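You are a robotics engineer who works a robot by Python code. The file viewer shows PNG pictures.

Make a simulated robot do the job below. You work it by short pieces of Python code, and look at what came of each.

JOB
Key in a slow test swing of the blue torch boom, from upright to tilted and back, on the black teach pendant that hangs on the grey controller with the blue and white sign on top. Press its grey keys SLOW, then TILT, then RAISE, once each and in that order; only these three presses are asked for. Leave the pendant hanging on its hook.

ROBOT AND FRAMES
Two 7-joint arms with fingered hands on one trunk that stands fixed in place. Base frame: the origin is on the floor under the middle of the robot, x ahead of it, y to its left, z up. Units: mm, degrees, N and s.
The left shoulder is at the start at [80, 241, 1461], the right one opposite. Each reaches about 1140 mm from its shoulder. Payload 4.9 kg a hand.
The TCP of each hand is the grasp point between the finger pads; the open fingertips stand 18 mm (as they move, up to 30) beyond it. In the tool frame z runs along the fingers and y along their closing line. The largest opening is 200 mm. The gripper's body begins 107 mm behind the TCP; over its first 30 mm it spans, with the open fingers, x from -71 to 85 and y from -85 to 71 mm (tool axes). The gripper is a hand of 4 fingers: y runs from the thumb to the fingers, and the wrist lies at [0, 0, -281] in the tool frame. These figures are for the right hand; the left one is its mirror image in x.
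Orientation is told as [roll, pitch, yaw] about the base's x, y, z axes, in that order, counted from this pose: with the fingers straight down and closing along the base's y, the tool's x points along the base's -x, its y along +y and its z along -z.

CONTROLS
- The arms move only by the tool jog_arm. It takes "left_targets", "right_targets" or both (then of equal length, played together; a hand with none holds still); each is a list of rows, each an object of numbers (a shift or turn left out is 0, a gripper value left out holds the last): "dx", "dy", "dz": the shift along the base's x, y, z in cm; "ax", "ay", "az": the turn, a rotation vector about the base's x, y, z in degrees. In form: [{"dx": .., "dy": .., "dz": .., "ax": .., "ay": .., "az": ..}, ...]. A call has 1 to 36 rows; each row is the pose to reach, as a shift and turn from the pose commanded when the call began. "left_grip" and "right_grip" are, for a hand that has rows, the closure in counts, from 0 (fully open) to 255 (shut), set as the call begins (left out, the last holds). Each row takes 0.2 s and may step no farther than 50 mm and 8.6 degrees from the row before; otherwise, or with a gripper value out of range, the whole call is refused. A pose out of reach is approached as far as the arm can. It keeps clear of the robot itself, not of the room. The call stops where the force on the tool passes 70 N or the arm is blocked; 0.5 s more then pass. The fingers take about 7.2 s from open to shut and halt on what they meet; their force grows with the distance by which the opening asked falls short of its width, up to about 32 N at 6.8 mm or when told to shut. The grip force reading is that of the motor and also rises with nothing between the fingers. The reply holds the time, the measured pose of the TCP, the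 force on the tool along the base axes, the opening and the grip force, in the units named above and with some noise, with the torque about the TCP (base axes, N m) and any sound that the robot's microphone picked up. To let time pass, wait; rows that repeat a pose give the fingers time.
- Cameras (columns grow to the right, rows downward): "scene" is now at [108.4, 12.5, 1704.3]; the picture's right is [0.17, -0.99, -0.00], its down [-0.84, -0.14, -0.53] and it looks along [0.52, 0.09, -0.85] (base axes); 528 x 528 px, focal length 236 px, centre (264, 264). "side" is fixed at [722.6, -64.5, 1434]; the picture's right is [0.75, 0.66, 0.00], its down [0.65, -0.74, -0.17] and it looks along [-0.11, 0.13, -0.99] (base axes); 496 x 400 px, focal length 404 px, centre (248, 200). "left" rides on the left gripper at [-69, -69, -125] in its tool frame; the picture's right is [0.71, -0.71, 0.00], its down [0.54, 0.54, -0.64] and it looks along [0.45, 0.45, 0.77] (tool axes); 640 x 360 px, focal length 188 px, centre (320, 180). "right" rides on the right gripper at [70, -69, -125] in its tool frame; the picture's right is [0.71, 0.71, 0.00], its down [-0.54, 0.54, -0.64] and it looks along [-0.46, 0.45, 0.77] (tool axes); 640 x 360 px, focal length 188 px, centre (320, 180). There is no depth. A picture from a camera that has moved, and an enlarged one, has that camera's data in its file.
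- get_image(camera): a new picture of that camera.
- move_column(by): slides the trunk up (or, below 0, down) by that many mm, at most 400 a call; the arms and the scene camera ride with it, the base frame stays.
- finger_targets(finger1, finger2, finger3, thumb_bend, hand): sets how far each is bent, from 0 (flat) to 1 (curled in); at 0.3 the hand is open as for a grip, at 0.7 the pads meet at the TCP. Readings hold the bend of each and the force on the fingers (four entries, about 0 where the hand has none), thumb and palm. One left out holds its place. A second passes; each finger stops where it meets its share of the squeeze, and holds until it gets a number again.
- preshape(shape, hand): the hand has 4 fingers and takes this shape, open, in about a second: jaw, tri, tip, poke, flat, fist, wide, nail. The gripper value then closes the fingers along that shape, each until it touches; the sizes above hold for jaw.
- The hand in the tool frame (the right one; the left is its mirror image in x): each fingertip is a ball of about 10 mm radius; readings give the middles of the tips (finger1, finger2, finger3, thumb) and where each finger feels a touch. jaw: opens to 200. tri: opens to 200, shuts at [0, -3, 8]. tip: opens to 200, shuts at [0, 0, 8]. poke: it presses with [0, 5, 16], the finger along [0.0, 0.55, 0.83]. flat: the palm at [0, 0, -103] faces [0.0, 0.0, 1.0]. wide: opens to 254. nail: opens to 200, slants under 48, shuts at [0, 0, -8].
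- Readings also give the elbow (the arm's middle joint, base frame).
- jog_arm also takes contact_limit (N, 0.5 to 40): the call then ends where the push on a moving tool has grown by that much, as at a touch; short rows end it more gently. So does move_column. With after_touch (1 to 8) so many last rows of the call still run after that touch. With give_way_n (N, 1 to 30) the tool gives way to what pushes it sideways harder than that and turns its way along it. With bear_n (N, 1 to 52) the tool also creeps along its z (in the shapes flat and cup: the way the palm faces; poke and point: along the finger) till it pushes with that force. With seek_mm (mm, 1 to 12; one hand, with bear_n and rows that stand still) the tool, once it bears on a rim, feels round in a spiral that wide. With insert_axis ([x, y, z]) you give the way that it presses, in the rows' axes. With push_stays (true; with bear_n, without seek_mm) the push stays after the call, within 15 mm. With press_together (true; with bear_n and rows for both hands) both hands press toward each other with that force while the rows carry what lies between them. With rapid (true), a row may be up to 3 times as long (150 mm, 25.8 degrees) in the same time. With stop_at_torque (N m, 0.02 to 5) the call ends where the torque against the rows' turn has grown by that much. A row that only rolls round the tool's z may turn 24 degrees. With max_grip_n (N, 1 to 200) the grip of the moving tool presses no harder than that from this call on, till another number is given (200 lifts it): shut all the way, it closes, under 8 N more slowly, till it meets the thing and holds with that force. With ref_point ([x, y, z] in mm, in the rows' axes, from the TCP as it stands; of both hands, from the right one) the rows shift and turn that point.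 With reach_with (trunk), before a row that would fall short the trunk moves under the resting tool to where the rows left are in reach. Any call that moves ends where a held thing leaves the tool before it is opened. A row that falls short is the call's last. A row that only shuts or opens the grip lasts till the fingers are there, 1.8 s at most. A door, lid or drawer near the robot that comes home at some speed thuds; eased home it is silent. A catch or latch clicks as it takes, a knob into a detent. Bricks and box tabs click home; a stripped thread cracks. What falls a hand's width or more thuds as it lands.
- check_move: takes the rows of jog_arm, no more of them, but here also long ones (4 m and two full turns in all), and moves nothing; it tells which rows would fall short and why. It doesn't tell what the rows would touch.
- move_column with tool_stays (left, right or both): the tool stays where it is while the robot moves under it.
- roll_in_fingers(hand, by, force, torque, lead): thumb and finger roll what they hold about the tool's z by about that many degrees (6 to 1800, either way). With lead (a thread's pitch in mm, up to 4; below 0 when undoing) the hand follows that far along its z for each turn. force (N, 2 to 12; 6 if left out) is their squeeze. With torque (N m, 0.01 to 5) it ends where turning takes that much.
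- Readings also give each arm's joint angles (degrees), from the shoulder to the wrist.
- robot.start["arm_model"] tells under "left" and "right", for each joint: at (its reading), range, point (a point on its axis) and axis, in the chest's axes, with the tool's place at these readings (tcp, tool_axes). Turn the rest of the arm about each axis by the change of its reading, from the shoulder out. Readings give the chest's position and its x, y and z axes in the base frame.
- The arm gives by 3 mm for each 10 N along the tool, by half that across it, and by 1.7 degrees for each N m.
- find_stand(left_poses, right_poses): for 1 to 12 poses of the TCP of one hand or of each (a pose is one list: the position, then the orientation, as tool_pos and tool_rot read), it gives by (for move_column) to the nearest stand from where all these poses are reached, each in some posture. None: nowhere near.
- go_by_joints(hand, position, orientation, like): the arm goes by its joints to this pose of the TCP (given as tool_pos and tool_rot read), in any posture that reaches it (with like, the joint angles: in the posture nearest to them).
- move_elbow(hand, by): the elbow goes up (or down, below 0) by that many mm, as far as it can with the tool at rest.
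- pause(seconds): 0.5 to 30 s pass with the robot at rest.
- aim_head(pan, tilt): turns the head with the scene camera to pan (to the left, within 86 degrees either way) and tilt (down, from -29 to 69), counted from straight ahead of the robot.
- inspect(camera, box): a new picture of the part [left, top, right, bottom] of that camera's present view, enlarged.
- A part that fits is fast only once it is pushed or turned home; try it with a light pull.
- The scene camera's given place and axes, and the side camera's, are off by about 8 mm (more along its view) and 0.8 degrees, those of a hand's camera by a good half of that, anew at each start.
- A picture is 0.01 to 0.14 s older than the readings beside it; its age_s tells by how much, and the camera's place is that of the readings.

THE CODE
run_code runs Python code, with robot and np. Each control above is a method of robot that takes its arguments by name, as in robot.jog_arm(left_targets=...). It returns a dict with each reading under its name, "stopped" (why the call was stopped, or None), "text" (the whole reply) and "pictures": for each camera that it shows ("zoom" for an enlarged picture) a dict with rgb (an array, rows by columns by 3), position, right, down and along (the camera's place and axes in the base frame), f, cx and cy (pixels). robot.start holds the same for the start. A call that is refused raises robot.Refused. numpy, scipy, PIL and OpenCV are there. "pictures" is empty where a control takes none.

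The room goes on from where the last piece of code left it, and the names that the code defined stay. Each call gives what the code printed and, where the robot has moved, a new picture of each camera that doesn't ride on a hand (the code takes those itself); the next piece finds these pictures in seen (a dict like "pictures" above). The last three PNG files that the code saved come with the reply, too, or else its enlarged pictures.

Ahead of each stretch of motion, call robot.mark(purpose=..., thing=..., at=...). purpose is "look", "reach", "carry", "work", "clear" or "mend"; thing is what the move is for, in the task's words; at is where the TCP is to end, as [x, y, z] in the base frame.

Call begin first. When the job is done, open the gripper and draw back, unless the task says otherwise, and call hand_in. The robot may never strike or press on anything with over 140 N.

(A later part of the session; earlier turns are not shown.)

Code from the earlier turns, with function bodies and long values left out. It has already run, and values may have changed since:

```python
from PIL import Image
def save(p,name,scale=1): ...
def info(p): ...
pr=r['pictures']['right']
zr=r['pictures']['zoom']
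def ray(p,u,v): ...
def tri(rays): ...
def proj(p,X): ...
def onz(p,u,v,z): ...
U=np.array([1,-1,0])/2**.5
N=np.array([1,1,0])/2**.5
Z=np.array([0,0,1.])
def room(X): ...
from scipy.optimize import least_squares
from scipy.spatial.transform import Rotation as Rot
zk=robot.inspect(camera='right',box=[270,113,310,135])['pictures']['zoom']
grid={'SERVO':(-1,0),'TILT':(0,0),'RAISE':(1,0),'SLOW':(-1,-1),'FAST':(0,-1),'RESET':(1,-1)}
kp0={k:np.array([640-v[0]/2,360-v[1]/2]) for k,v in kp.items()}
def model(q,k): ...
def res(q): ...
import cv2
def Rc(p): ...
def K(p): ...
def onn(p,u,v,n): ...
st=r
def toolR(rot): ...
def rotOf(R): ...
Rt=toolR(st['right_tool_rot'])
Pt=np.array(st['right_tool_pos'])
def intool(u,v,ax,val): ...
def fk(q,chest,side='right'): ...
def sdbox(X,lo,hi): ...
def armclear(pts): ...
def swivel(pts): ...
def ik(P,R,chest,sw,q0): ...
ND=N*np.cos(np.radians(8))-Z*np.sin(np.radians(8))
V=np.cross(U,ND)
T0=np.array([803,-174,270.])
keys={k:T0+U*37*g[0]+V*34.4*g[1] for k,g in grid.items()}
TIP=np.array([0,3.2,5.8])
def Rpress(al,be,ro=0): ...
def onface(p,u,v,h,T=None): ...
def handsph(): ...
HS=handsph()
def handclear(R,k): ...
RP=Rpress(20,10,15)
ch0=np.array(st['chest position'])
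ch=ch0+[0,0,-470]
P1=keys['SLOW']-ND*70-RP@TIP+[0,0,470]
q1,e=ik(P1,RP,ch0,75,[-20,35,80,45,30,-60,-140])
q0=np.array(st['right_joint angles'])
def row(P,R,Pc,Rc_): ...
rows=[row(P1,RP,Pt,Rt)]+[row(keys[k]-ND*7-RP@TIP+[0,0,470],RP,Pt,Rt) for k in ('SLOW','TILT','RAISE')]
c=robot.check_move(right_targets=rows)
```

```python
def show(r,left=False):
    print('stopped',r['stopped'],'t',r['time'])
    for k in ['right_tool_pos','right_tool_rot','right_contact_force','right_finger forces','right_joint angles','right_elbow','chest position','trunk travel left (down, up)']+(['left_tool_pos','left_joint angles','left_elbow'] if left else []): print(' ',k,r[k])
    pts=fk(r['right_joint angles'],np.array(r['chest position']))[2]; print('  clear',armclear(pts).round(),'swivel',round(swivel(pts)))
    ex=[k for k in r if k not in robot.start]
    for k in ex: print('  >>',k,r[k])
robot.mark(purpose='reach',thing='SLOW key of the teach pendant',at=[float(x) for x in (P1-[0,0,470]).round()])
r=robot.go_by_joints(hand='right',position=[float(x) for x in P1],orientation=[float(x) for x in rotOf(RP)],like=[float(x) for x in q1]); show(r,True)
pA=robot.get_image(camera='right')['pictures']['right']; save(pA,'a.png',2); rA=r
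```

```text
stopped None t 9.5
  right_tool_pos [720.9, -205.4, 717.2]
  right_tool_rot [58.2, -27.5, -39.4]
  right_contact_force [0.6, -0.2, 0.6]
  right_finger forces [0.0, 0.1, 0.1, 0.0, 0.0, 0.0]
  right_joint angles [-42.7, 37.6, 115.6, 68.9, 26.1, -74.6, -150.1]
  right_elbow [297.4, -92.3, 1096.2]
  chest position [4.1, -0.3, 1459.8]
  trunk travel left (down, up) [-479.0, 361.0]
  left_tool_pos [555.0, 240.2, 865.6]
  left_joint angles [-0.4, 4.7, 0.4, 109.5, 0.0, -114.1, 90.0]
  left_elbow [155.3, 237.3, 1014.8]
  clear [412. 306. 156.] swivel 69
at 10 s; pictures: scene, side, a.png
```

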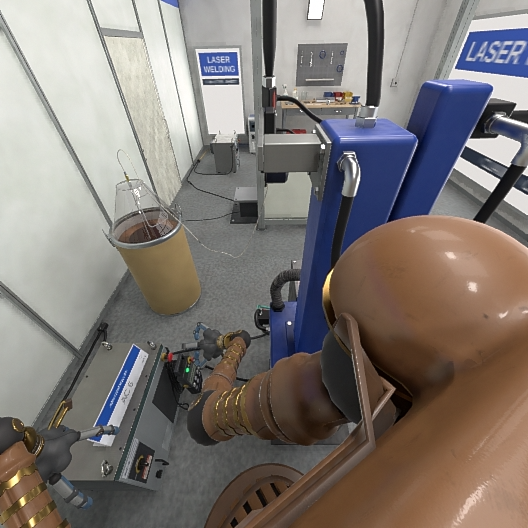

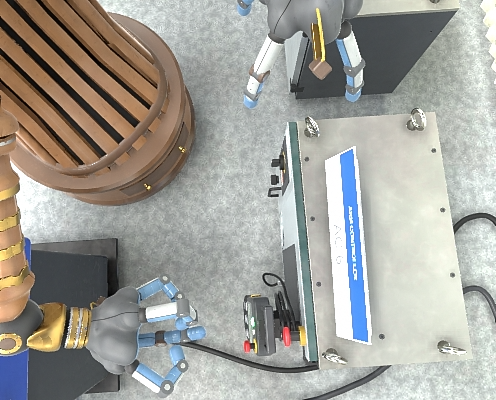

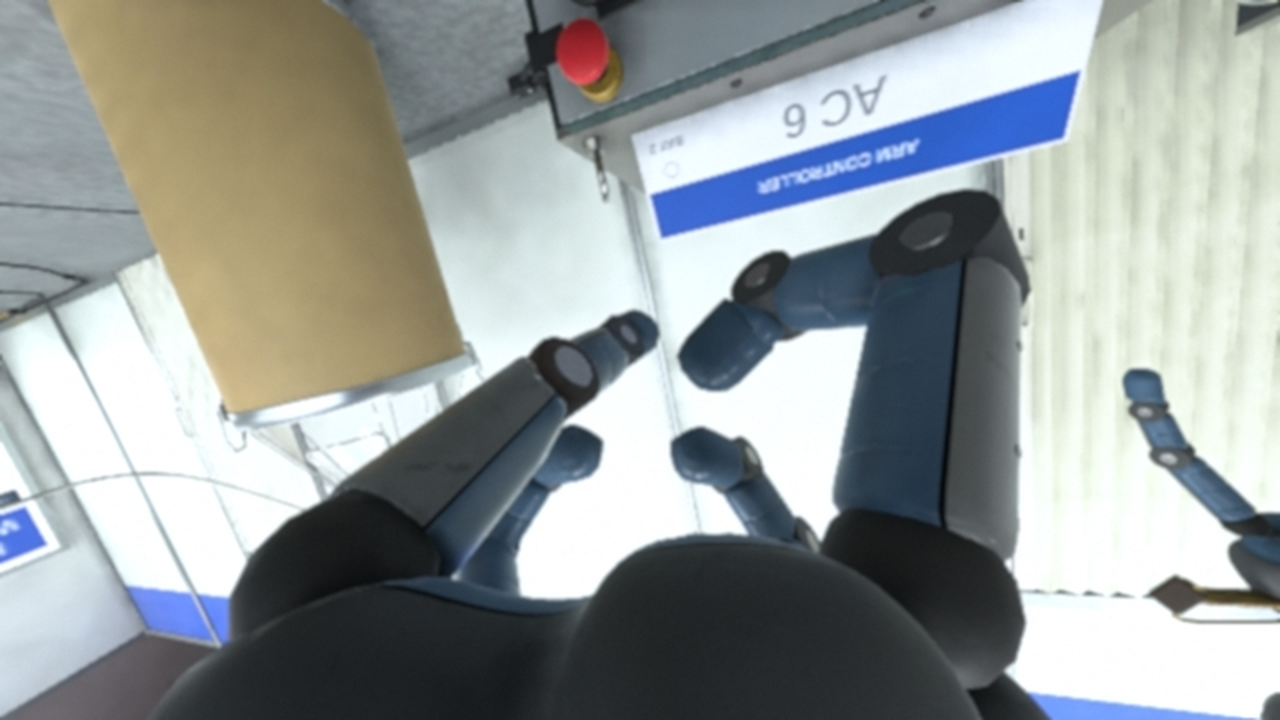

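```python
print(r['right_fingertips'],r['right_bend'],r['right_shape'])
r=robot.move_column(by=-400,tool_stays='left'); show(r,True); print(r['right_fingertips'])
pB=robot.get_image(camera='right')['pictures']['right']; save(pB,'a.png',2); rB=r
```

```text
[[33.5, 0.1, -37.4], [-0.5, 33.8, -39.0], [-33.5, -0.2, -38.5], [0.5, -0.1, 9.1]] [0.75, 0.75, 0.75, 0.8] poke
stopped None t 10.2
  right_tool_pos [720.2, -205.1, 707.0]
  right_tool_rot [58.2, -27.5, -39.4]
  right_contact_force [-0.4, 0.2, 0.0]
  right_finger forces [0.0, 0.1, 0.1, 0.0, 0.1, 0.0]
  right_joint angles [-42.8, 37.6, 115.6, 68.9, 26.1, -74.5, -150.1]
  right_elbow [295.0, -91.7, 1089.0]
  chest position [5.6, 0.2, 1450.5]
  trunk travel left (down, up) [-470.0, 370.0]
  left_tool_pos [555.1, 240.2, 865.6]
  left_joint angles [-0.4, 5.0, 0.4, 110.5, 0.0, -115.4, 90.0]
  left_elbow [161.0, 244.9, 1009.8]
  clear [404. 298. 149.] swivel 69
  >> left hand out of reach, approached as far as the arm can row 1
[[33.5, 0.1, -37.4], [-0.5, 33.8, -39.0], [-33.5, -0.2, -38.5], [0.5, -0.1, 9.1]]
at 10 s; pictures: scene, side, a.png
```

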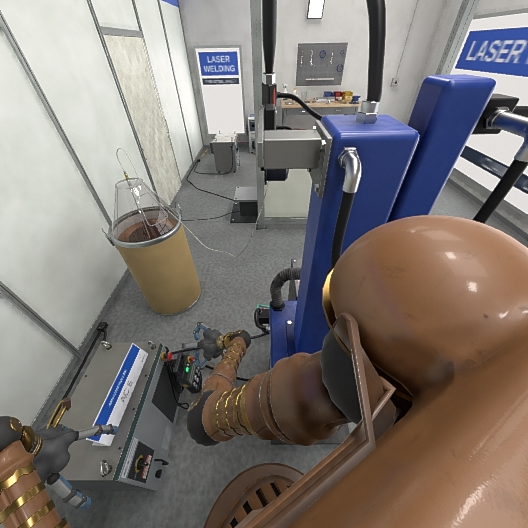

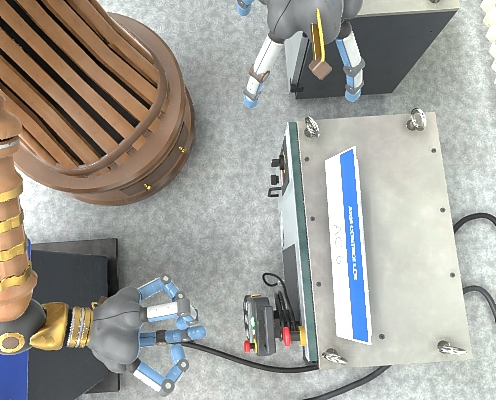

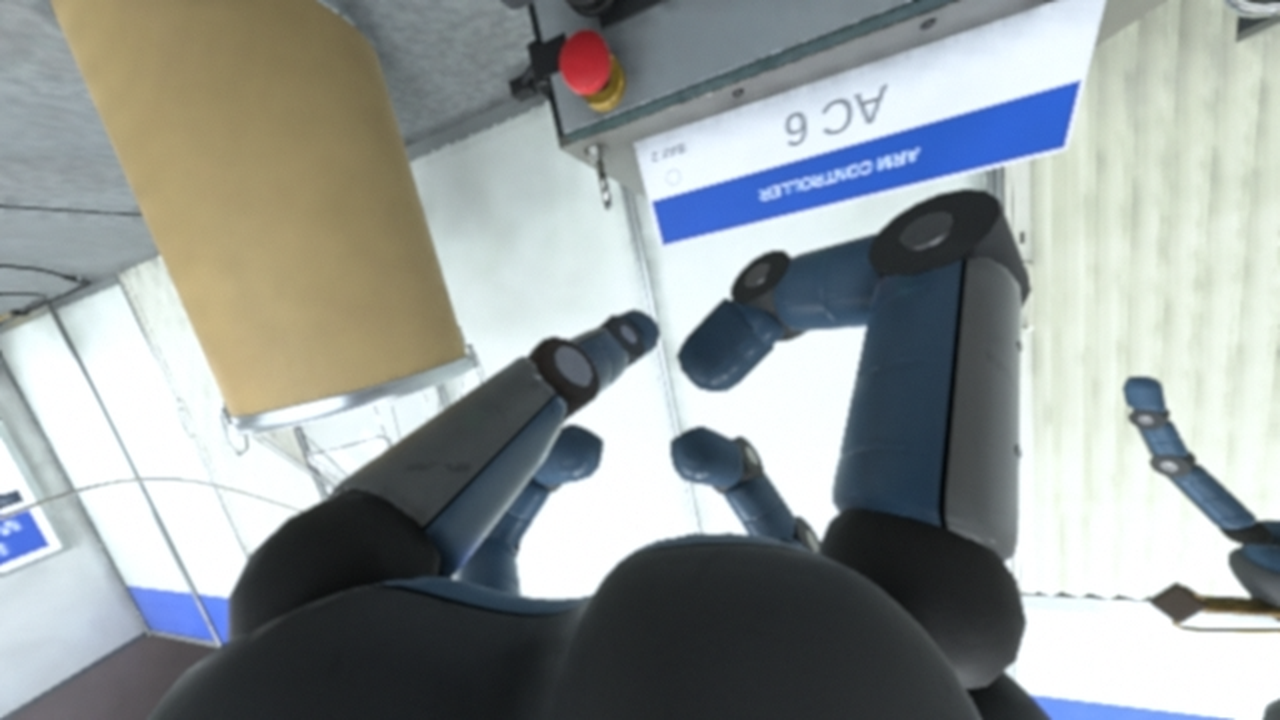

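```python
PL=np.array(r['left_tool_pos']); RL=toolR(r['left_tool_rot'])
goal=np.array([780,240,1295.]); n=14; rows=[]
for i in range(1,n+1):
    t=i/n; s_=0.5*t+0.5*(3*t*t-2*t**3)
    P=PL+(goal-PL)*s_+np.array([30,0,-15])*4*s_*(1-s_)
    rows.append(row(P,Rot.from_euler('y',-50*s_,degrees=True).as_matrix()@RL,PL,RL))
c=robot.check_move(left_targets=rows); print(c['text'])
if 'every row is in reach' in c['text']:
    robot.mark(purpose='clear',thing='left hand, clear above the grey controller',at=[780,240,1295])
    r=robot.jog_arm(left_targets=rows); show(r,True)
```

```text
every row is in reach
left fingertips at the last pose, as now bent (base frame): [[855.0, 241.0, 1376.0], [785.0, 351.0, 1291.0], [714.0, 241.0, 1207.0], [785.0, 131.0, 1291.0]]
stopped None t 13.9
  right_tool_pos [720.2, -205.1, 707.3]
  right_tool_rot [58.2, -27.5, -39.4]
  right_contact_force [0.7, 0.5, -0.5]
  right_finger forces [0.0, 0.0, 0.1, 0.0, 0.0, 0.0]
  right_joint angles [-42.8, 37.6, 115.6, 68.9, 26.2, -74.6, -150.2]
  right_elbow [296.1, -91.4, 1086.3]
  chest position [5.9, 0.3, 1451.3]
  trunk travel left (down, up) [-470.0, 370.0]
  left_tool_pos [779.2, 239.4, 1296.2]
  left_joint angles [-0.7, 35.1, 0.6, 123.9, -0.5, -108.8, 89.7]
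  left_elbow [372.9, 237.5, 1107.8]
  clear [405. 299. 150.] swivel 69
  >> left joints allow a turn about the tool's z of [350.0, -170.0]
at 14 s; pictures: scene, side
```

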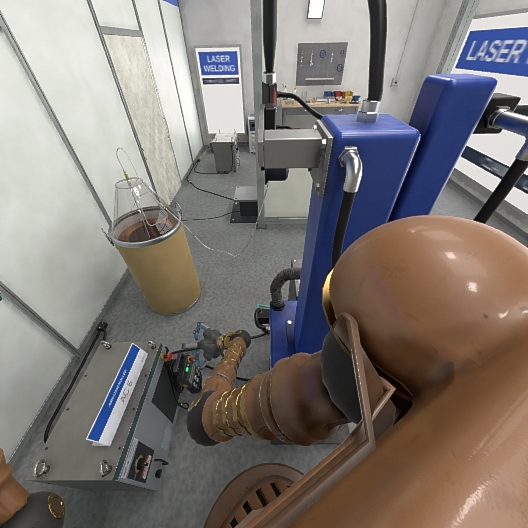

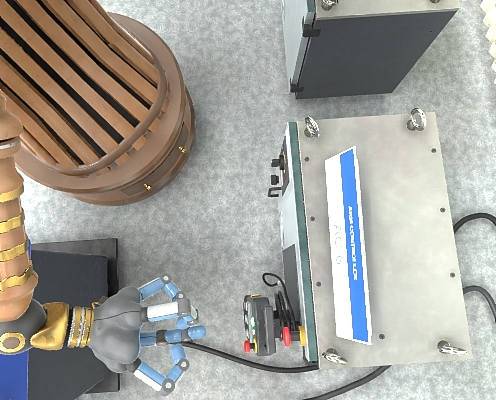

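```python
robot.mark(purpose='reach',thing='SLOW key of the teach pendant',at=[720,-205,246])
r=robot.move_column(by=-370); show(r,True); print(r['right_fingertips'])
pB=robot.get_image(camera='right')['pictures']['right']; rB=r
Image.fromarray(pB['rgb'][::-1,::-1]).resize((1280,720),Image.LANCZOS).save('a.png')
c_=proj(pB,T0-V*17); print(c_)
bx=[int(c_[0]-80),max(0,int(c_[1]-45))]; bx+=[bx[0]+160,bx[1]+90]
zB=robot.inspect(camera='right',box=bx)['pictures']['zoom']; save(zB,'b.png',2); print(info(zB)); print({k:(proj(zB,v)*2).round() for k,v in keys.items()})
```

```text
stopped None t 18.8
  right_tool_pos [720.5, -205.9, 337.2]
  right_tool_rot [58.2, -27.4, -39.4]
  right_contact_force [1.5, -0.1, -0.4]
  right_finger forces [0.1, 0.1, 0.0, 0.0, 0.0, 0.0]
  right_joint angles [-42.8, 37.7, 115.6, 69.0, 26.1, -74.6, -150.1]
  right_elbow [295.8, -92.2, 717.1]
  chest position [3.8, -0.0, 1081.1]
  trunk travel left (down, up) [-100.0, 740.0]
  left_tool_pos [778.4, 239.8, 925.9]
  left_joint angles [-0.5, 35.2, 0.3, 123.7, -0.4, -108.8, 89.9]
  left_elbow [371.5, 240.6, 738.3]
  clear [160. 107.  60.] swivel 69
[[33.5, 0.1, -37.4], [-0.5, 33.8, -39.0], [-33.5, -0.2, -38.5], [0.5, -0.1, 9.1]]
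[295.24095634  95.5582906 ]
{'position': [579.0, -274.5, 312.4], 'right': [-0.4625, 0.8623, 0.2061], 'down': [-0.0808, -0.2725, 0.9588], 'along': [0.8829, 0.4268, 0.1957], 'f': 753.7, 'cx': 420.0, 'cy': 520.0, 'age_s': 0.105}
{'SERVO': array([901., 417.]), 'TILT': array([673., 481.]), 'RAISE': array([468., 539.]), 'SLOW': array([844., 157.]), 'FAST': array([608., 239.]), 'RESET': array([396., 312.])}
at 19 s; pictures: scene, side, a.png, b.png
```

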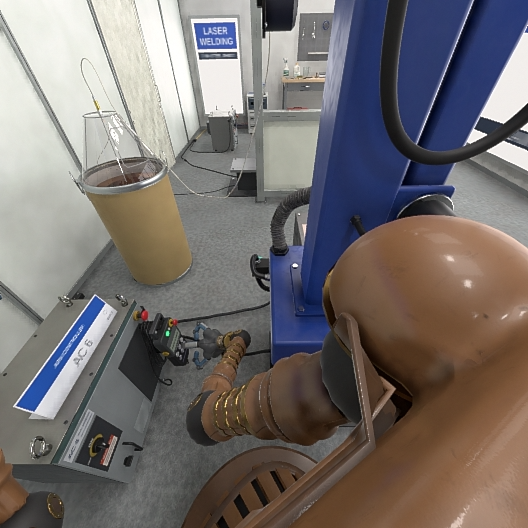

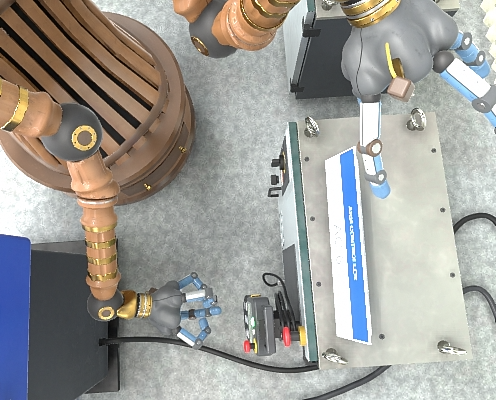

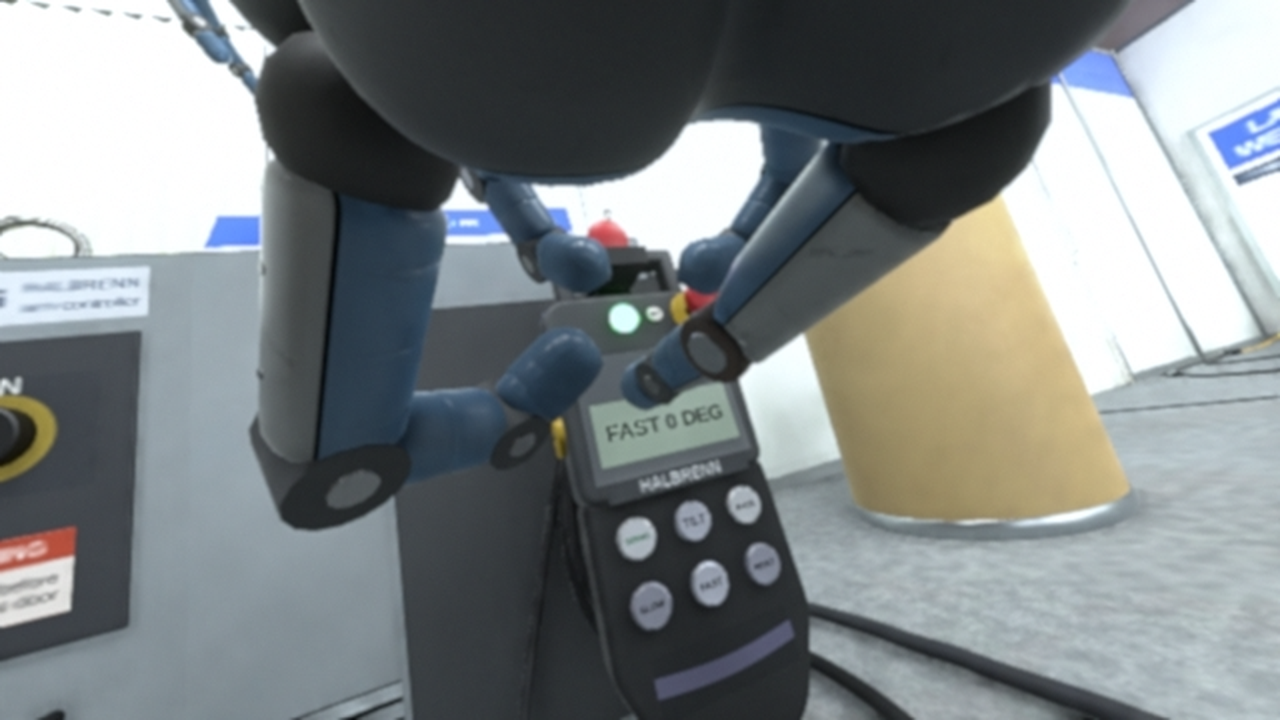

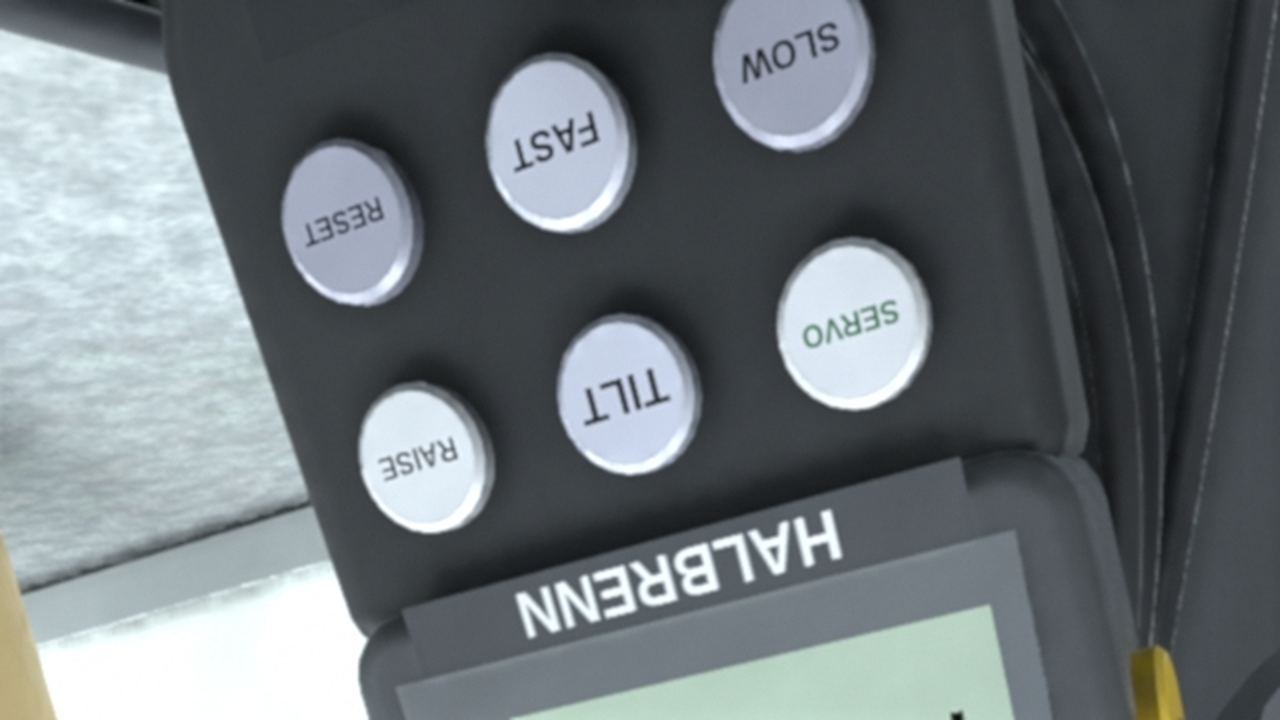

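```python
kpB={'SERVO':(851,323),'TILT':(625,391),'RAISE':(421,454),'SLOW':(789,53),'FAST':(556,140),'RESET':(345,218)}
views=[(zk,Rt,{k:kp0[k]+np.array([-1.2,1.8]) for k in kp0}),(zB,toolR(rB['right_tool_rot']),{k:np.array(v)/2 for k,v in kpB.items()})]
for k in kpB: print(k,*[np.round(x,1) for x in tri([ray(v[0],*v[2][k]) for v in views])])
zf=robot.inspect(camera='right',box=[230,145,410,246])['pictures']['zoom']
im=cv2.resize(zf['rgb'],None,fx=2,fy=2,interpolation=cv2.INTER_CUBIC).copy()
RB=toolR(rB['right_tool_rot']); PB=np.array(rB['right_tool_pos'])
for t in rB['right_fingertips']:
    X=PB+RB@t; c_=proj(zf,X)*2; rad=10*2*zf['f']/((X-zf['position'])@np.array(zf['along'])); print(c_,rad)
    cv2.circle(im,tuple(int(round(x)) for x in c_),int(rad),(255,255,0),1)
Image.fromarray(im).save('a.png')
print(RB.T@(np.array(zf['position'])-PB), Rt.T@(np.array(zk['position'])-Pt))
im=cv2.resize(pr['rgb'],None,fx=2,fy=2,interpolation=cv2.INTER_CUBIC).copy()
for t in robot.start['right_fingertips']:
    X=Pt+Rt@t; d=X-pr['position']; L=np.linalg.norm(d); d/=L; e1=np.cross(d,Z); e1/=np.linalg.norm(e1); e2=np.cross(d,e1)
    pl_=np.array([proj(pr,X+10*(e1*np.cos(a)+e2*np.sin(a)))*2 for a in np.linspace(0,6.283,40)]).round().astype(np.int32)
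    cv2.polylines(im,[pl_],True,(255,255,0),1); print(proj(pr,X)*2)
Image.fromarray(im).save('b.png')
```

```text
SERVO [ 783.7 -146.1  254.3] [2.5 2.5]
TILT [ 809.9 -172.9  254.3] [2.5 2.5]
RAISE [ 836.1 -199.7  254.5] [2.4 2.4]
SLOW [ 780.4 -149.3  218.7] [2.7 2.7]
FAST [ 806.4 -176.2  219.2] [2.7 2.7]
RESET [ 832.6 -203.1  219.4] [2.6 2.6]
[902.58914665 246.70944447] 116.26495520717637
[846.12039309 595.52144953] 92.4952748835758
[407.79224408 586.866665  ] 92.5553261653668
[632.83653045 148.45546868] 80.84540714027851
[  69.83057439  -68.23921673 -125.73921497] [  69.21544296  -69.4        -123.37938424]
[897.23865856 132.37568732]
[775.77741834 447.20875818]
[503.04446478 448.12874001]
[377.59604751 128.00980332]
at 19 s; pictures: a.png, b.png
```

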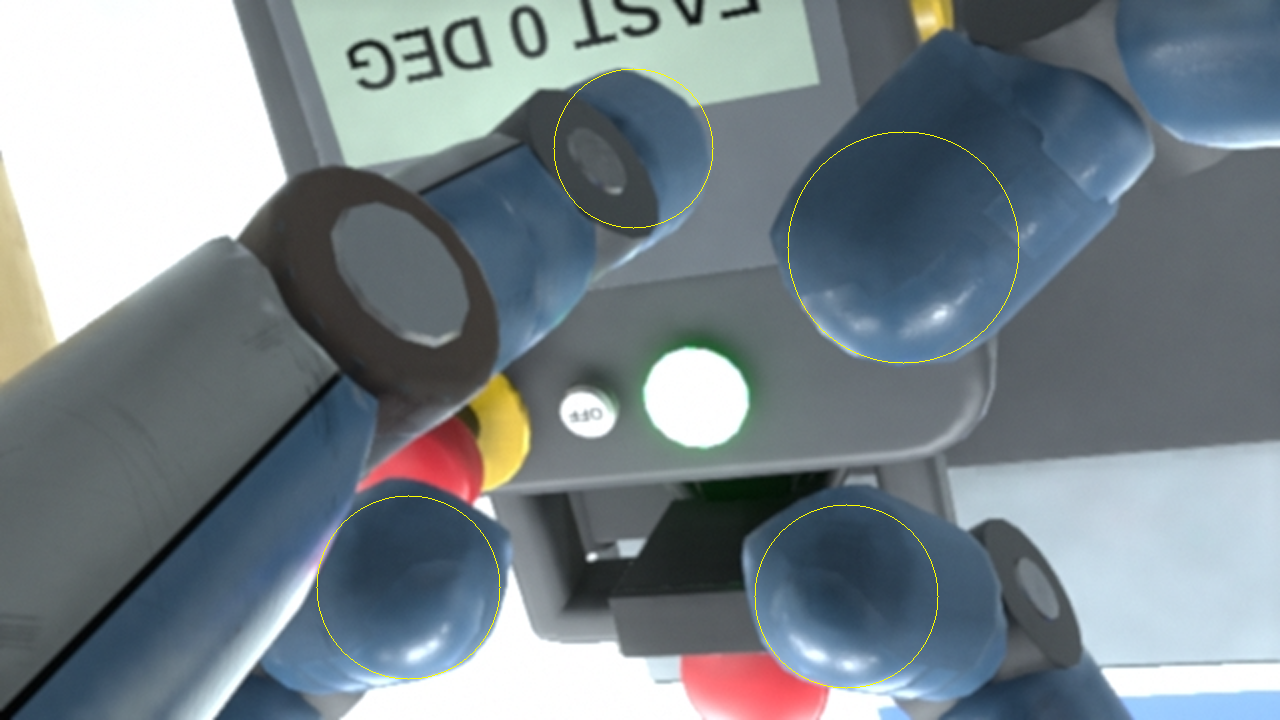

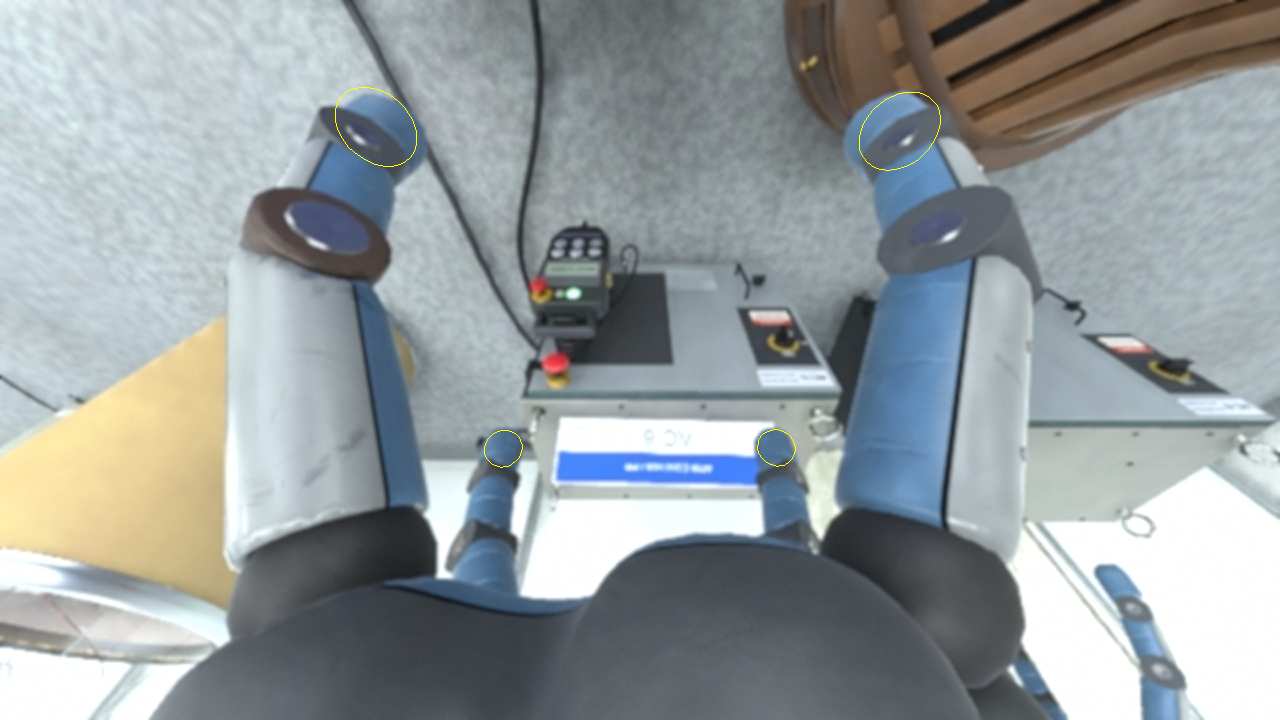

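```python
r=robot.move_column(by=-96); show(r,True); print(r['right_fingertips'])
pC=robot.get_image(camera='right')['pictures']['right']; rC=r
Image.fromarray(pC['rgb'][::-1,::-1]).resize((1280,720),Image.LANCZOS).save('a.png')
keys={k:tri([ray(v[0],*v[2][k]) for v in views])[0] for k in kpB}
c_=proj(pC,(keys['TILT']+keys['FAST'])/2); bx=[int(c_[0]-80),max(0,int(c_[1]-45))]; bx+=[bx[0]+160,bx[1]+90]
zC=robot.inspect(camera='right',box=bx)['pictures']['zoom']; save(zC,'b.png',2); print(info(zC)); print({k:(proj(zC,v)*2).round() for k,v in keys.items()})
```

```text
stopped None t 20.5
  right_tool_pos [719.5, -205.0, 241.9]
  right_tool_rot [58.2, -27.6, -39.5]
  right_contact_force [-0.5, 0.1, -0.5]
  right_finger forces [0.1, 0.0, 0.1, 0.1, 0.0, 0.0]
  right_joint angles [-42.7, 37.7, 115.6, 68.9, 26.1, -74.5, -150.1]
  right_elbow [299.3, -91.2, 621.6]
  chest position [4.2, 0.3, 986.0]
  trunk travel left (down, up) [-4.0, 836.0]
  left_tool_pos [779.8, 239.8, 831.5]
  left_joint angles [-0.4, 35.2, 0.2, 123.7, -0.4, -108.7, 89.9]
  left_elbow [369.9, 238.0, 643.0]
  clear [139. 108.  60.] swivel 69
[[33.5, 0.1, -37.4], [-0.5, 33.8, -39.0], [-33.5, -0.2, -38.5], [0.5, -0.1, 9.1]]
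{'position': [578.1, -274.7, 215.5], 'right': [-0.4615, 0.8631, 0.2052], 'down': [-0.0802, -0.2708, 0.9592], 'along': [0.8835, 0.4262, 0.1942], 'f': 753.7, 'cx': 368.0, 'cy': 256.0, 'age_s': 0.119}
{'SERVO': array([885., 425.]), 'TILT': array([670., 459.]), 'RAISE': array([475., 492.]), 'SLOW': array([836., 207.]), 'FAST': array([615., 256.]), 'RESET': array([413., 300.])}
at 21 s; pictures: scene, side, a.png, b.png
```

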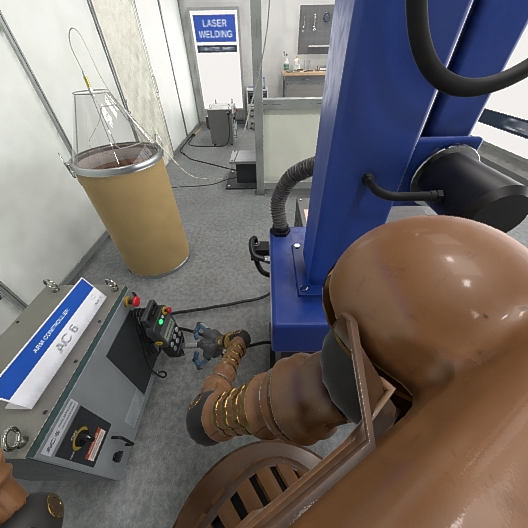

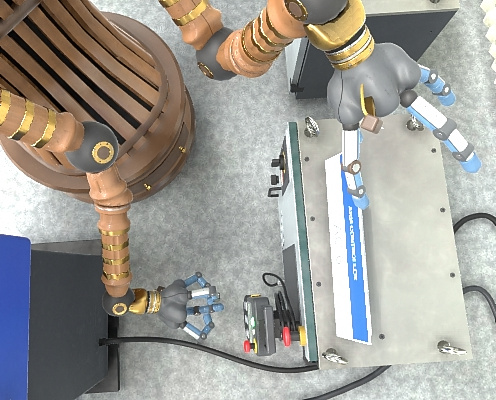

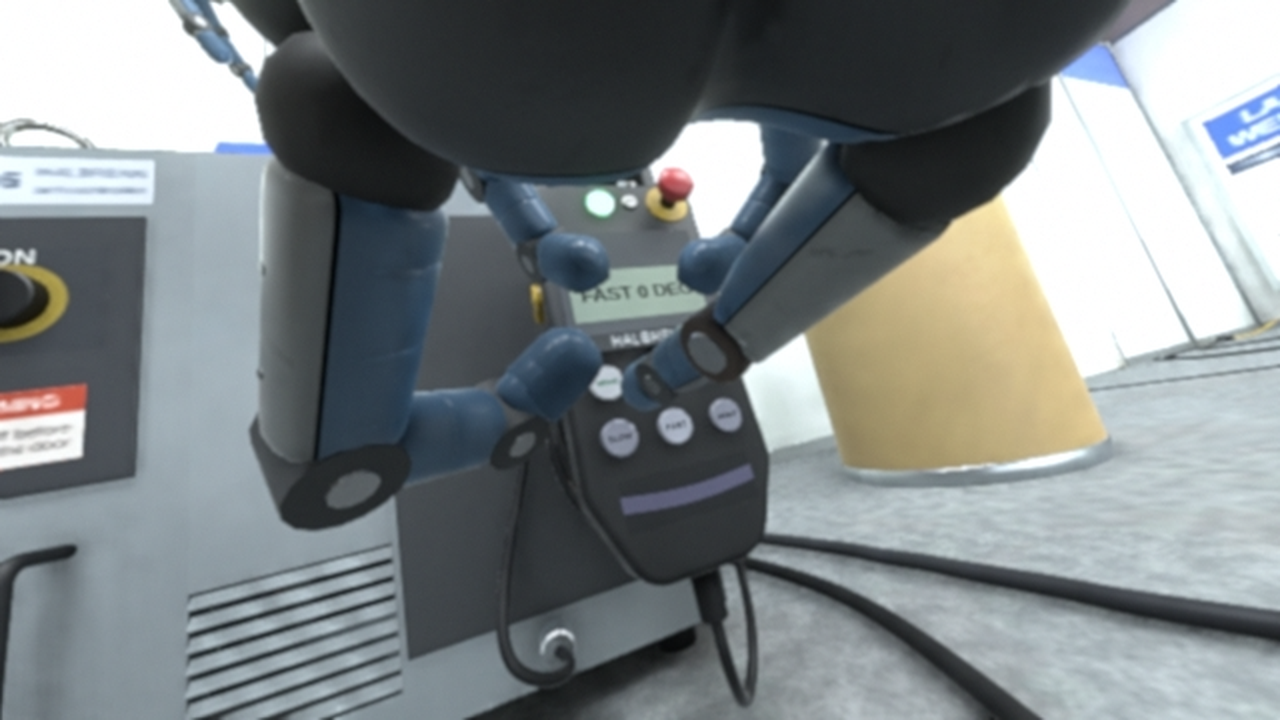

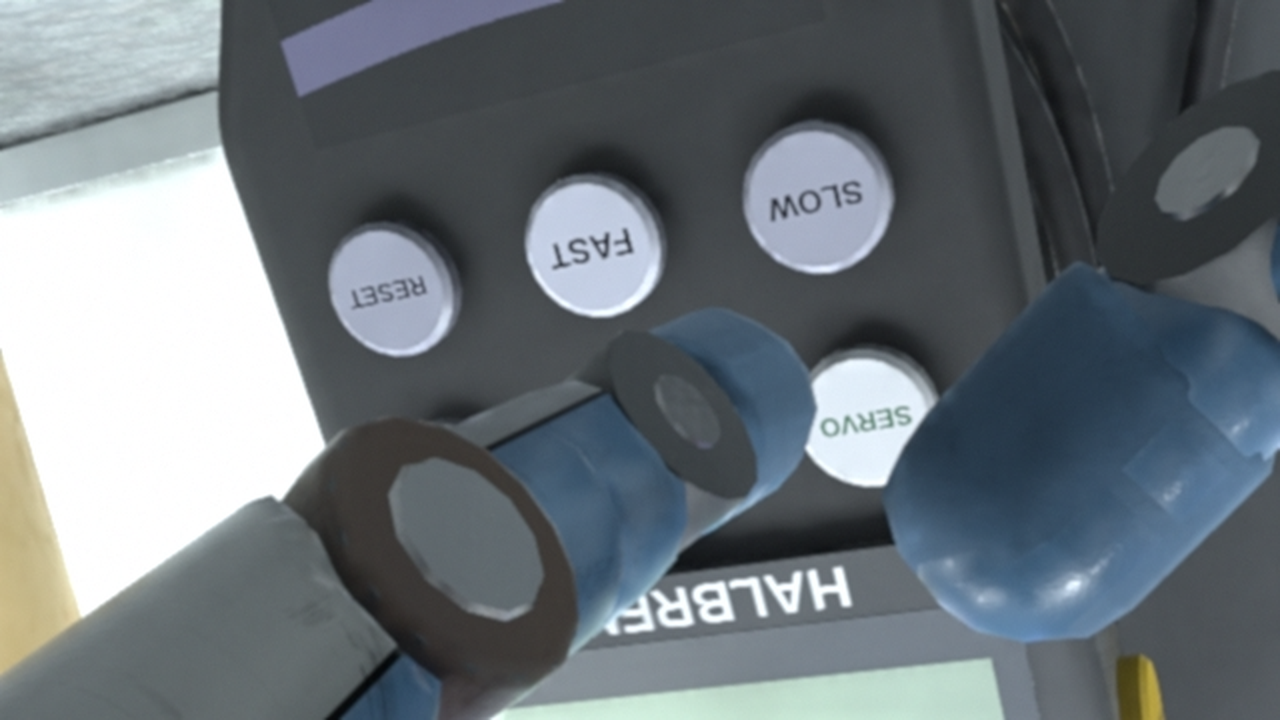

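```python
kpC={'SERVO':(867,421),'SLOW':(816,201),'FAST':(592,248),'RESET':(389,292)}
views.append((zC,toolR(rC['right_tool_rot']),{k:np.array(v)/2 for k,v in kpC.items()}))
def fit(views):
    def res(q):
        o=[]
        for i,(p,_,ob) in enumerate(views):
            d=q[8+3*i:11+3*i]
            o+= [(proj(p,model(q,k)-d)-ob[k])/0.7 for k in ob]; o.append(d/(5 if i==0 else 1))
        return np.concatenate(o)
    s=least_squares(res,np.r_[810,-173,254,-.1,.1,0,37.5,35.5,np.zeros(3*len(views))]); print(s.x.round(2),np.abs(s.fun).max().round(1))
    R=Rot.from_rotvec(s.x[3:6]).as_matrix(); print('normal',R@N)
    return {k:model(s.x,k) for k in grid}
keys=fit(views); print({k:v.round(1) for k,v in keys.items()})
TIP=np.array([0,0,9.])
def tipoff(r,k):
    d=np.array(r['right_tool_pos'])+toolR(r['right_tool_rot'])@np.array(r['right_fingertips'][3])-keys[k]; return np.round([d@U,d@V,-d@ND-10],1)
def tcpfor(k,gap): return keys[k]-ND*(10+gap)-RP@TIP
def sh(d): return dict(dx=float(d[0]/10),dy=float(d[1]/10),dz=float(d[2]/10))
print(tipoff(r,'SLOW'))
Pc=np.array(r['right_tool_pos']); d=tcpfor('SLOW',15)-Pc; print(d)
assert np.linalg.norm(keys['SLOW']-[781,-151,219])<8
robot.mark(purpose='reach',thing='SLOW key of the teach pendant',at=[float(x) for x in tcpfor('SLOW',15).round()])
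r=robot.jog_arm(right_targets=[sh(d*t) for t in (.2,.48,.74,.92,1)]); show(r); print(tipoff(r,'SLOW'),r['right_fingertips'])
def look(name='a.png'):
    z=robot.inspect(camera='right',box=[180,110,460,268])['pictures']['zoom']
    im=cv2.resize(z['rgb'],None,fx=2,fy=2,interpolation=cv2.INTER_CUBIC).copy()
    for k,X in keys.items():
        pl_=np.array([proj(z,X+12*(U*np.cos(a)+V*np.sin(a)))*2 for a in np.linspace(0,6.283,40)]).round().astype(np.int32)
        cv2.polylines(im,[pl_],True,(255,255,0),1)
    Image.fromarray(im[::-1,::-1]).save(name); return z
zD=look()
```

```text
[ 8.1153e+02 -1.7532e+02  2.5337e+02 -9.0000e-02  9.0000e-02 -0.0000e+00
  3.7890e+01  3.5880e+01  1.3800e+00 -5.3100e+00  1.8700e+00 -9.0000e-01
 -6.0000e-01 -6.6000e-01  8.4000e-01  8.1000e-01  5.9000e-01] 1.1
normal [ 0.70191643  0.70024441 -0.13027312]
{'SERVO': array([ 784.8, -148.5,  253.4]), 'TILT': array([ 811.5, -175.3,  253.4]), 'RAISE': array([ 838.3, -202.1,  253.3]), 'SLOW': array([ 781.4, -151.8,  217.8]), 'FAST': array([ 808.2, -178.6,  217.8]), 'RESET': array([ 835. , -205.4,  217.8])}
[-5.1  9.1 65.6]
[ 37.86826217  31.22730412 -16.38541847]
stopped None t 21.8
  right_tool_pos [756.5, -175.0, 224.6]
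  right_tool_rot [58.2, -27.6, -39.3]
  right_contact_force [1.2, -0.3, 0.0]
  right_finger forces [0.1, 0.1, 0.0, 0.0, 0.1, 0.0]
  right_joint angles [-38.5, 38.3, 111.0, 59.5, 25.7, -67.4, -151.8]
  right_elbow [315.2, -105.8, 624.8]
  chest position [4.5, 0.4, 985.9]
  trunk travel left (down, up) [-4.0, 836.0]
  clear [125. 119. 110.] swivel 73
  >> right joints allow a turn about the tool's z of [350.0, -30.0]
[-0.2 -1.5 16.3] [[33.5, 0.1, -37.4], [-0.5, 33.8, -39.0], [-33.5, -0.2, -38.5], [0.5, -0.1, 9.1]]
at 22 s; pictures: scene, side, a.png
```

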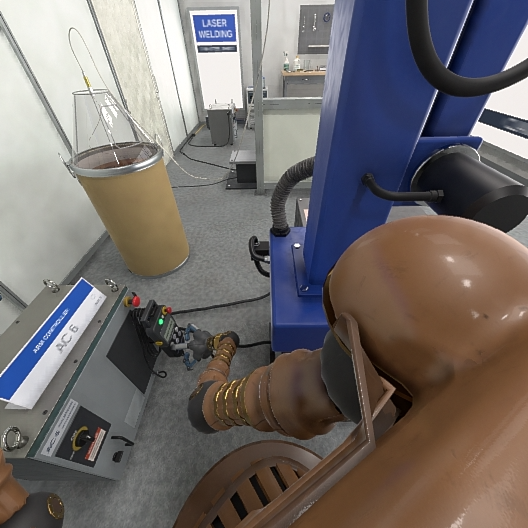

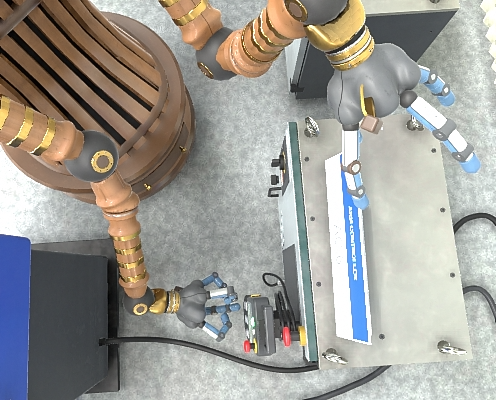

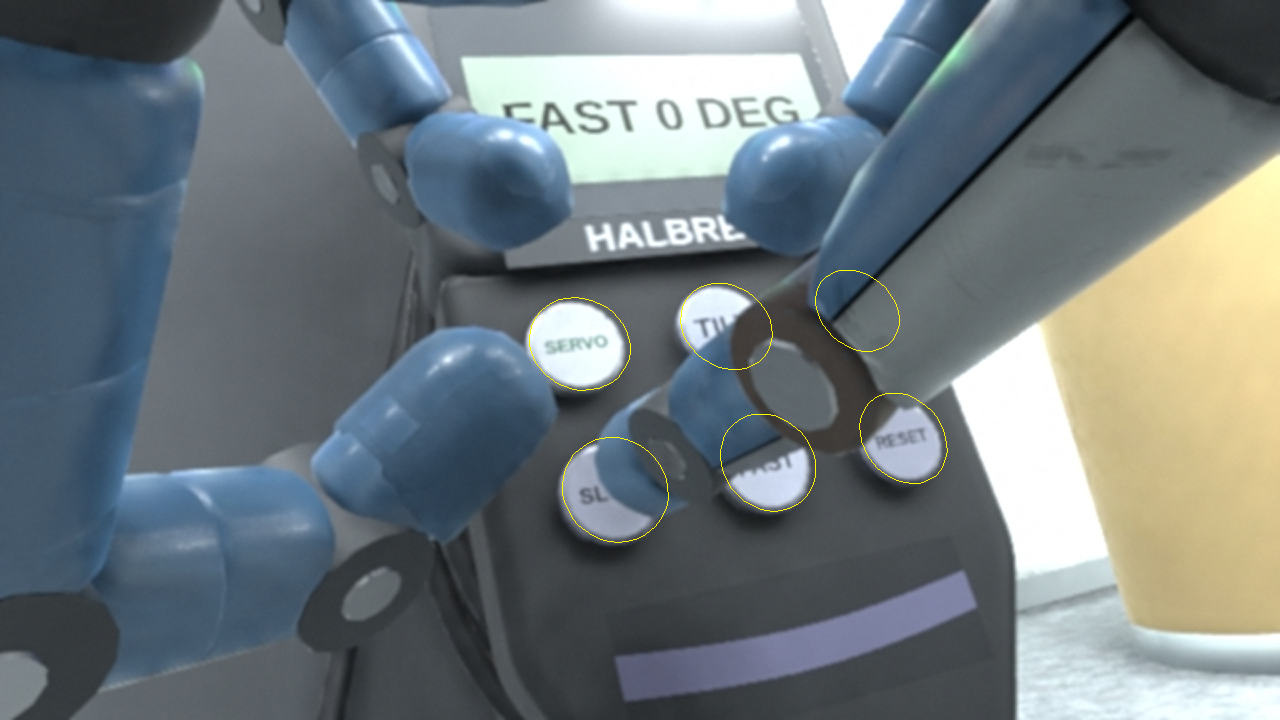

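```python
def press(k,r,lim=5,over=9):
    off=tipoff(r,k); lat=-(U*off[0]+V*off[1])*0.7; g=off[2]
    ds=[g*.3,g*.6,g-3]+list(np.arange(g-1.5,g+over+.01,1.5))
    rows=[sh(ND*x+lat*min(1,(i+1)/2)) for i,x in enumerate(ds)]+[sh(ND*(ds[-1]-b)+lat) for b in (11,22)]
    robot.mark(purpose='work',thing=k+' key of the teach pendant',at=[float(x) for x in tcpfor(k,-3).round()])
    return robot.jog_arm(right_targets=rows,contact_limit=lim,after_touch=2)
r=press('SLOW',r); print(r['text']); print(tipoff(r,'SLOW')); zE=look()
```

```text
time: 24.5
left_tool_pos: [778.1, 239.2, 830.8]
left_tool_rot: [0.1, -50.0, 0.0]
left_contact_force: [0.2, -0.4, 0.6]
left_wrist_torque: [-0.02, 0.03, 0.02]
left_grip_width: 199.9
left_gripper_force: 0.0
left_shape: jaw
left_bend: [0.3, 0.3, 0.3, 0.3]
left_finger forces: [0.0, 0.0, 0.0, 0.0, 0.0, 0.1]
left_fingertips: [[-110.0, 0.4, 8.0], [-0.3, 110.0, 7.5], [110.1, 0.5, 8.0], [-0.9, -110.0, 8.1]]
left_joint angles: [-0.4, 35.2, 0.2, 123.7, -0.4, -108.8, 89.9]
left_elbow: [369.6, 239.7, 644.7]
right_tool_pos: [752.2, -179.4, 228.0]
right_tool_rot: [58.0, -27.5, -39.5]
right_contact_force: [0.3, -0.4, 0.5]
right_wrist_torque: [0.01, 0.0, 0.0]
right_grip_width: 0.1
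right_gripper_force: 0.0
right_shape: poke
right_bend: [0.75, 0.75, 0.75, 0.8]
right_finger forces: [0.0, 0.0, 0.1, 0.0, 0.0, 0.0]
right_fingertips: [[33.5, 0.1, -37.4], [-0.5, 33.8, -39.0], [-33.5, -0.2, -38.5], [0.5, -0.1, 9.1]]
right_joint angles: [-38.9, 38.4, 111.8, 61.0, 25.4, -68.4, -151.6]
right_elbow: [310.8, -107.0, 625.3]
right joints allow a turn about the tool's z of: [350.0, -40.0]
a touch in row 7; it went on from row 12
trunk travel left (down, up): [-3.0, 837.0]
chest position: [4.3, 1.2, 985.5]
chest axes: [[1.0, 0.0002, -0.0043], [-0.0002, 1.0, -0.0003], [0.0043, 0.0003, 1.0]]
head pan, tilt: [-45.0, 42.0]
heard: click
[-0.1  1.  22.9]
at 25 s; pictures: scene, side, a.png
```

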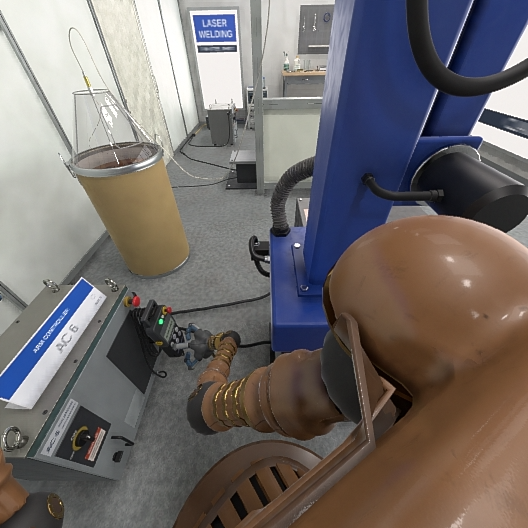

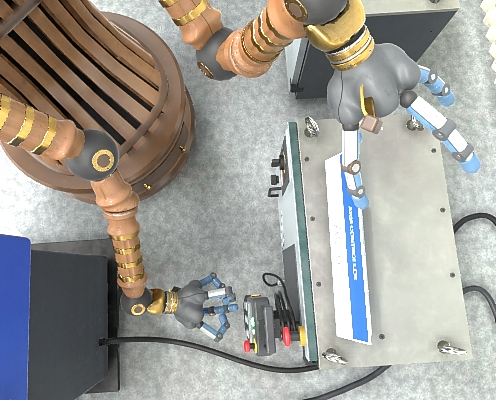

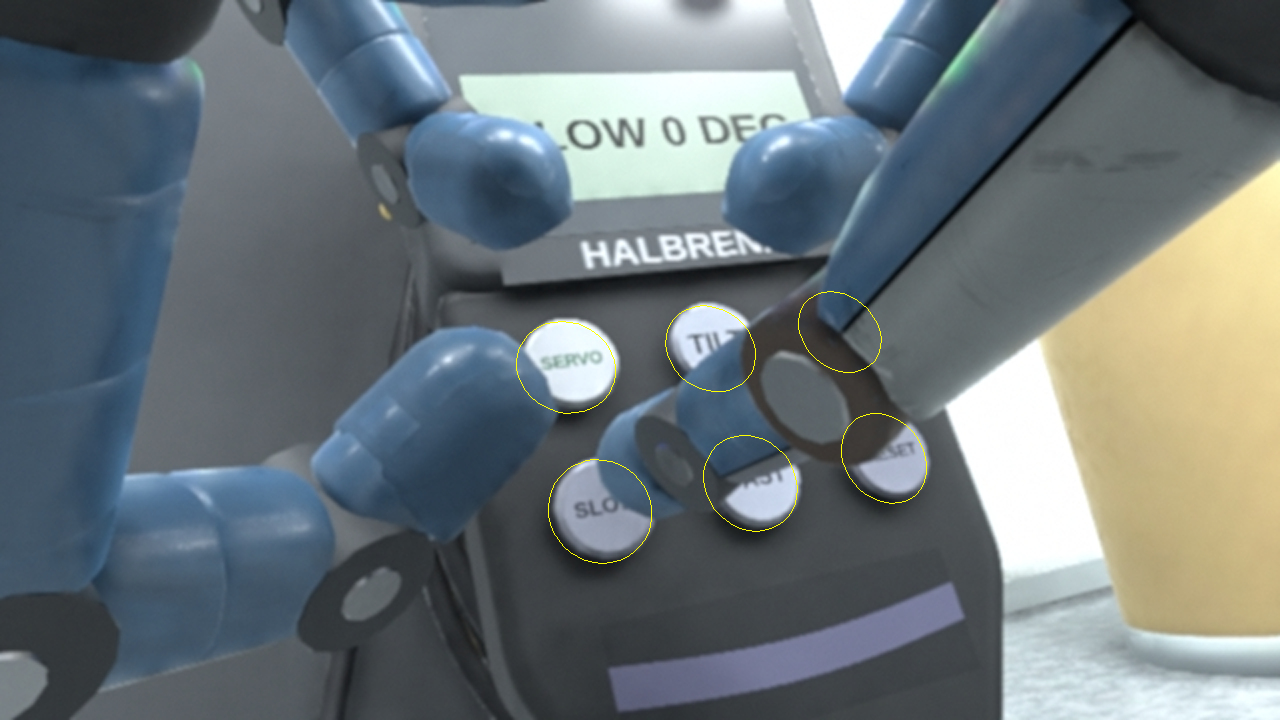

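```python
def goto(k,r,gap=16):
    d=tcpfor(k,gap)-np.array(r['right_tool_pos'])
    robot.mark(purpose='reach',thing=k+' key of the teach pendant',at=[float(x) for x in tcpfor(k,gap).round()])
    return robot.jog_arm(right_targets=[sh(d*t) for t in (.22,.58,.87,1)])
r=goto('TILT',r); show(r); off=tipoff(r,'TILT'); print(off); look('a.png')
assert np.hypot(off[0],off[1])<4
r=press('TILT',r); show(r); print(r['text'][-330:]); print(tipoff(r,'TILT')); zF=look('b.png')
```

```text
stopped None t 25.7
  right_tool_pos [788.3, -198.9, 260.4]
  right_tool_rot [58.1, -27.4, -39.3]
  right_contact_force [1.7, -0.5, 0.4]
  right_finger forces [0.0, 0.1, 0.0, 0.0, 0.0, 0.1]
  right_joint angles [-34.6, 40.8, 107.6, 61.4, 21.8, -69.6, -148.4]
  right_elbow [335.3, -111.3, 639.7]
  chest position [4.4, 1.1, 985.5]
  trunk travel left (down, up) [-3.0, 837.0]
  clear [117. 121. 114.] swivel 72
  >> right joints allow a turn about the tool's z of [350.0, -40.0]
[ 1.3 -1.1 15.4]
stopped None t 28.5
  right_tool_pos [782.7, -202.8, 262.3]
  right_tool_rot [58.0, -27.5, -39.4]
  right_contact_force [0.7, -0.7, -0.2]
  right_finger forces [0.1, 0.0, 0.1, 0.1, 0.1, 0.0]
  right_joint angles [-35.4, 40.1, 107.4, 62.6, 22.7, -70.3, -147.6]
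  right_elbow [331.8, -110.1, 636.5]
  chest position [4.4, 1.2, 985.5]
  trunk travel left (down, up) [-3.0, 837.0]
  clear [119. 118. 107.] swivel 71
  >> right joints allow a turn about the tool's z of [350.0, -40.0]
  >> a touch in row 7; it went on from row 12 
  >> heard click
1.8, -110.1, 636.5]
right joints allow a turn about the tool's z of: [350.0, -40.0]
a touch in row 7; it went on from row 12
trunk travel left (down, up): [-3.0, 837.0]
chest position: [4.4, 1.2, 985.5]
chest axes: [[1.0, 0.0002, -0.0045], [-0.0002, 1.0, -0.0002], [0.0045, 0.0002, 1.0]]
head pan, tilt: [-45.0, 42.0]
heard: click
[ 0.1 -0.2 22.3]
at 28 s; pictures: scene, side, a.png, b.png
```

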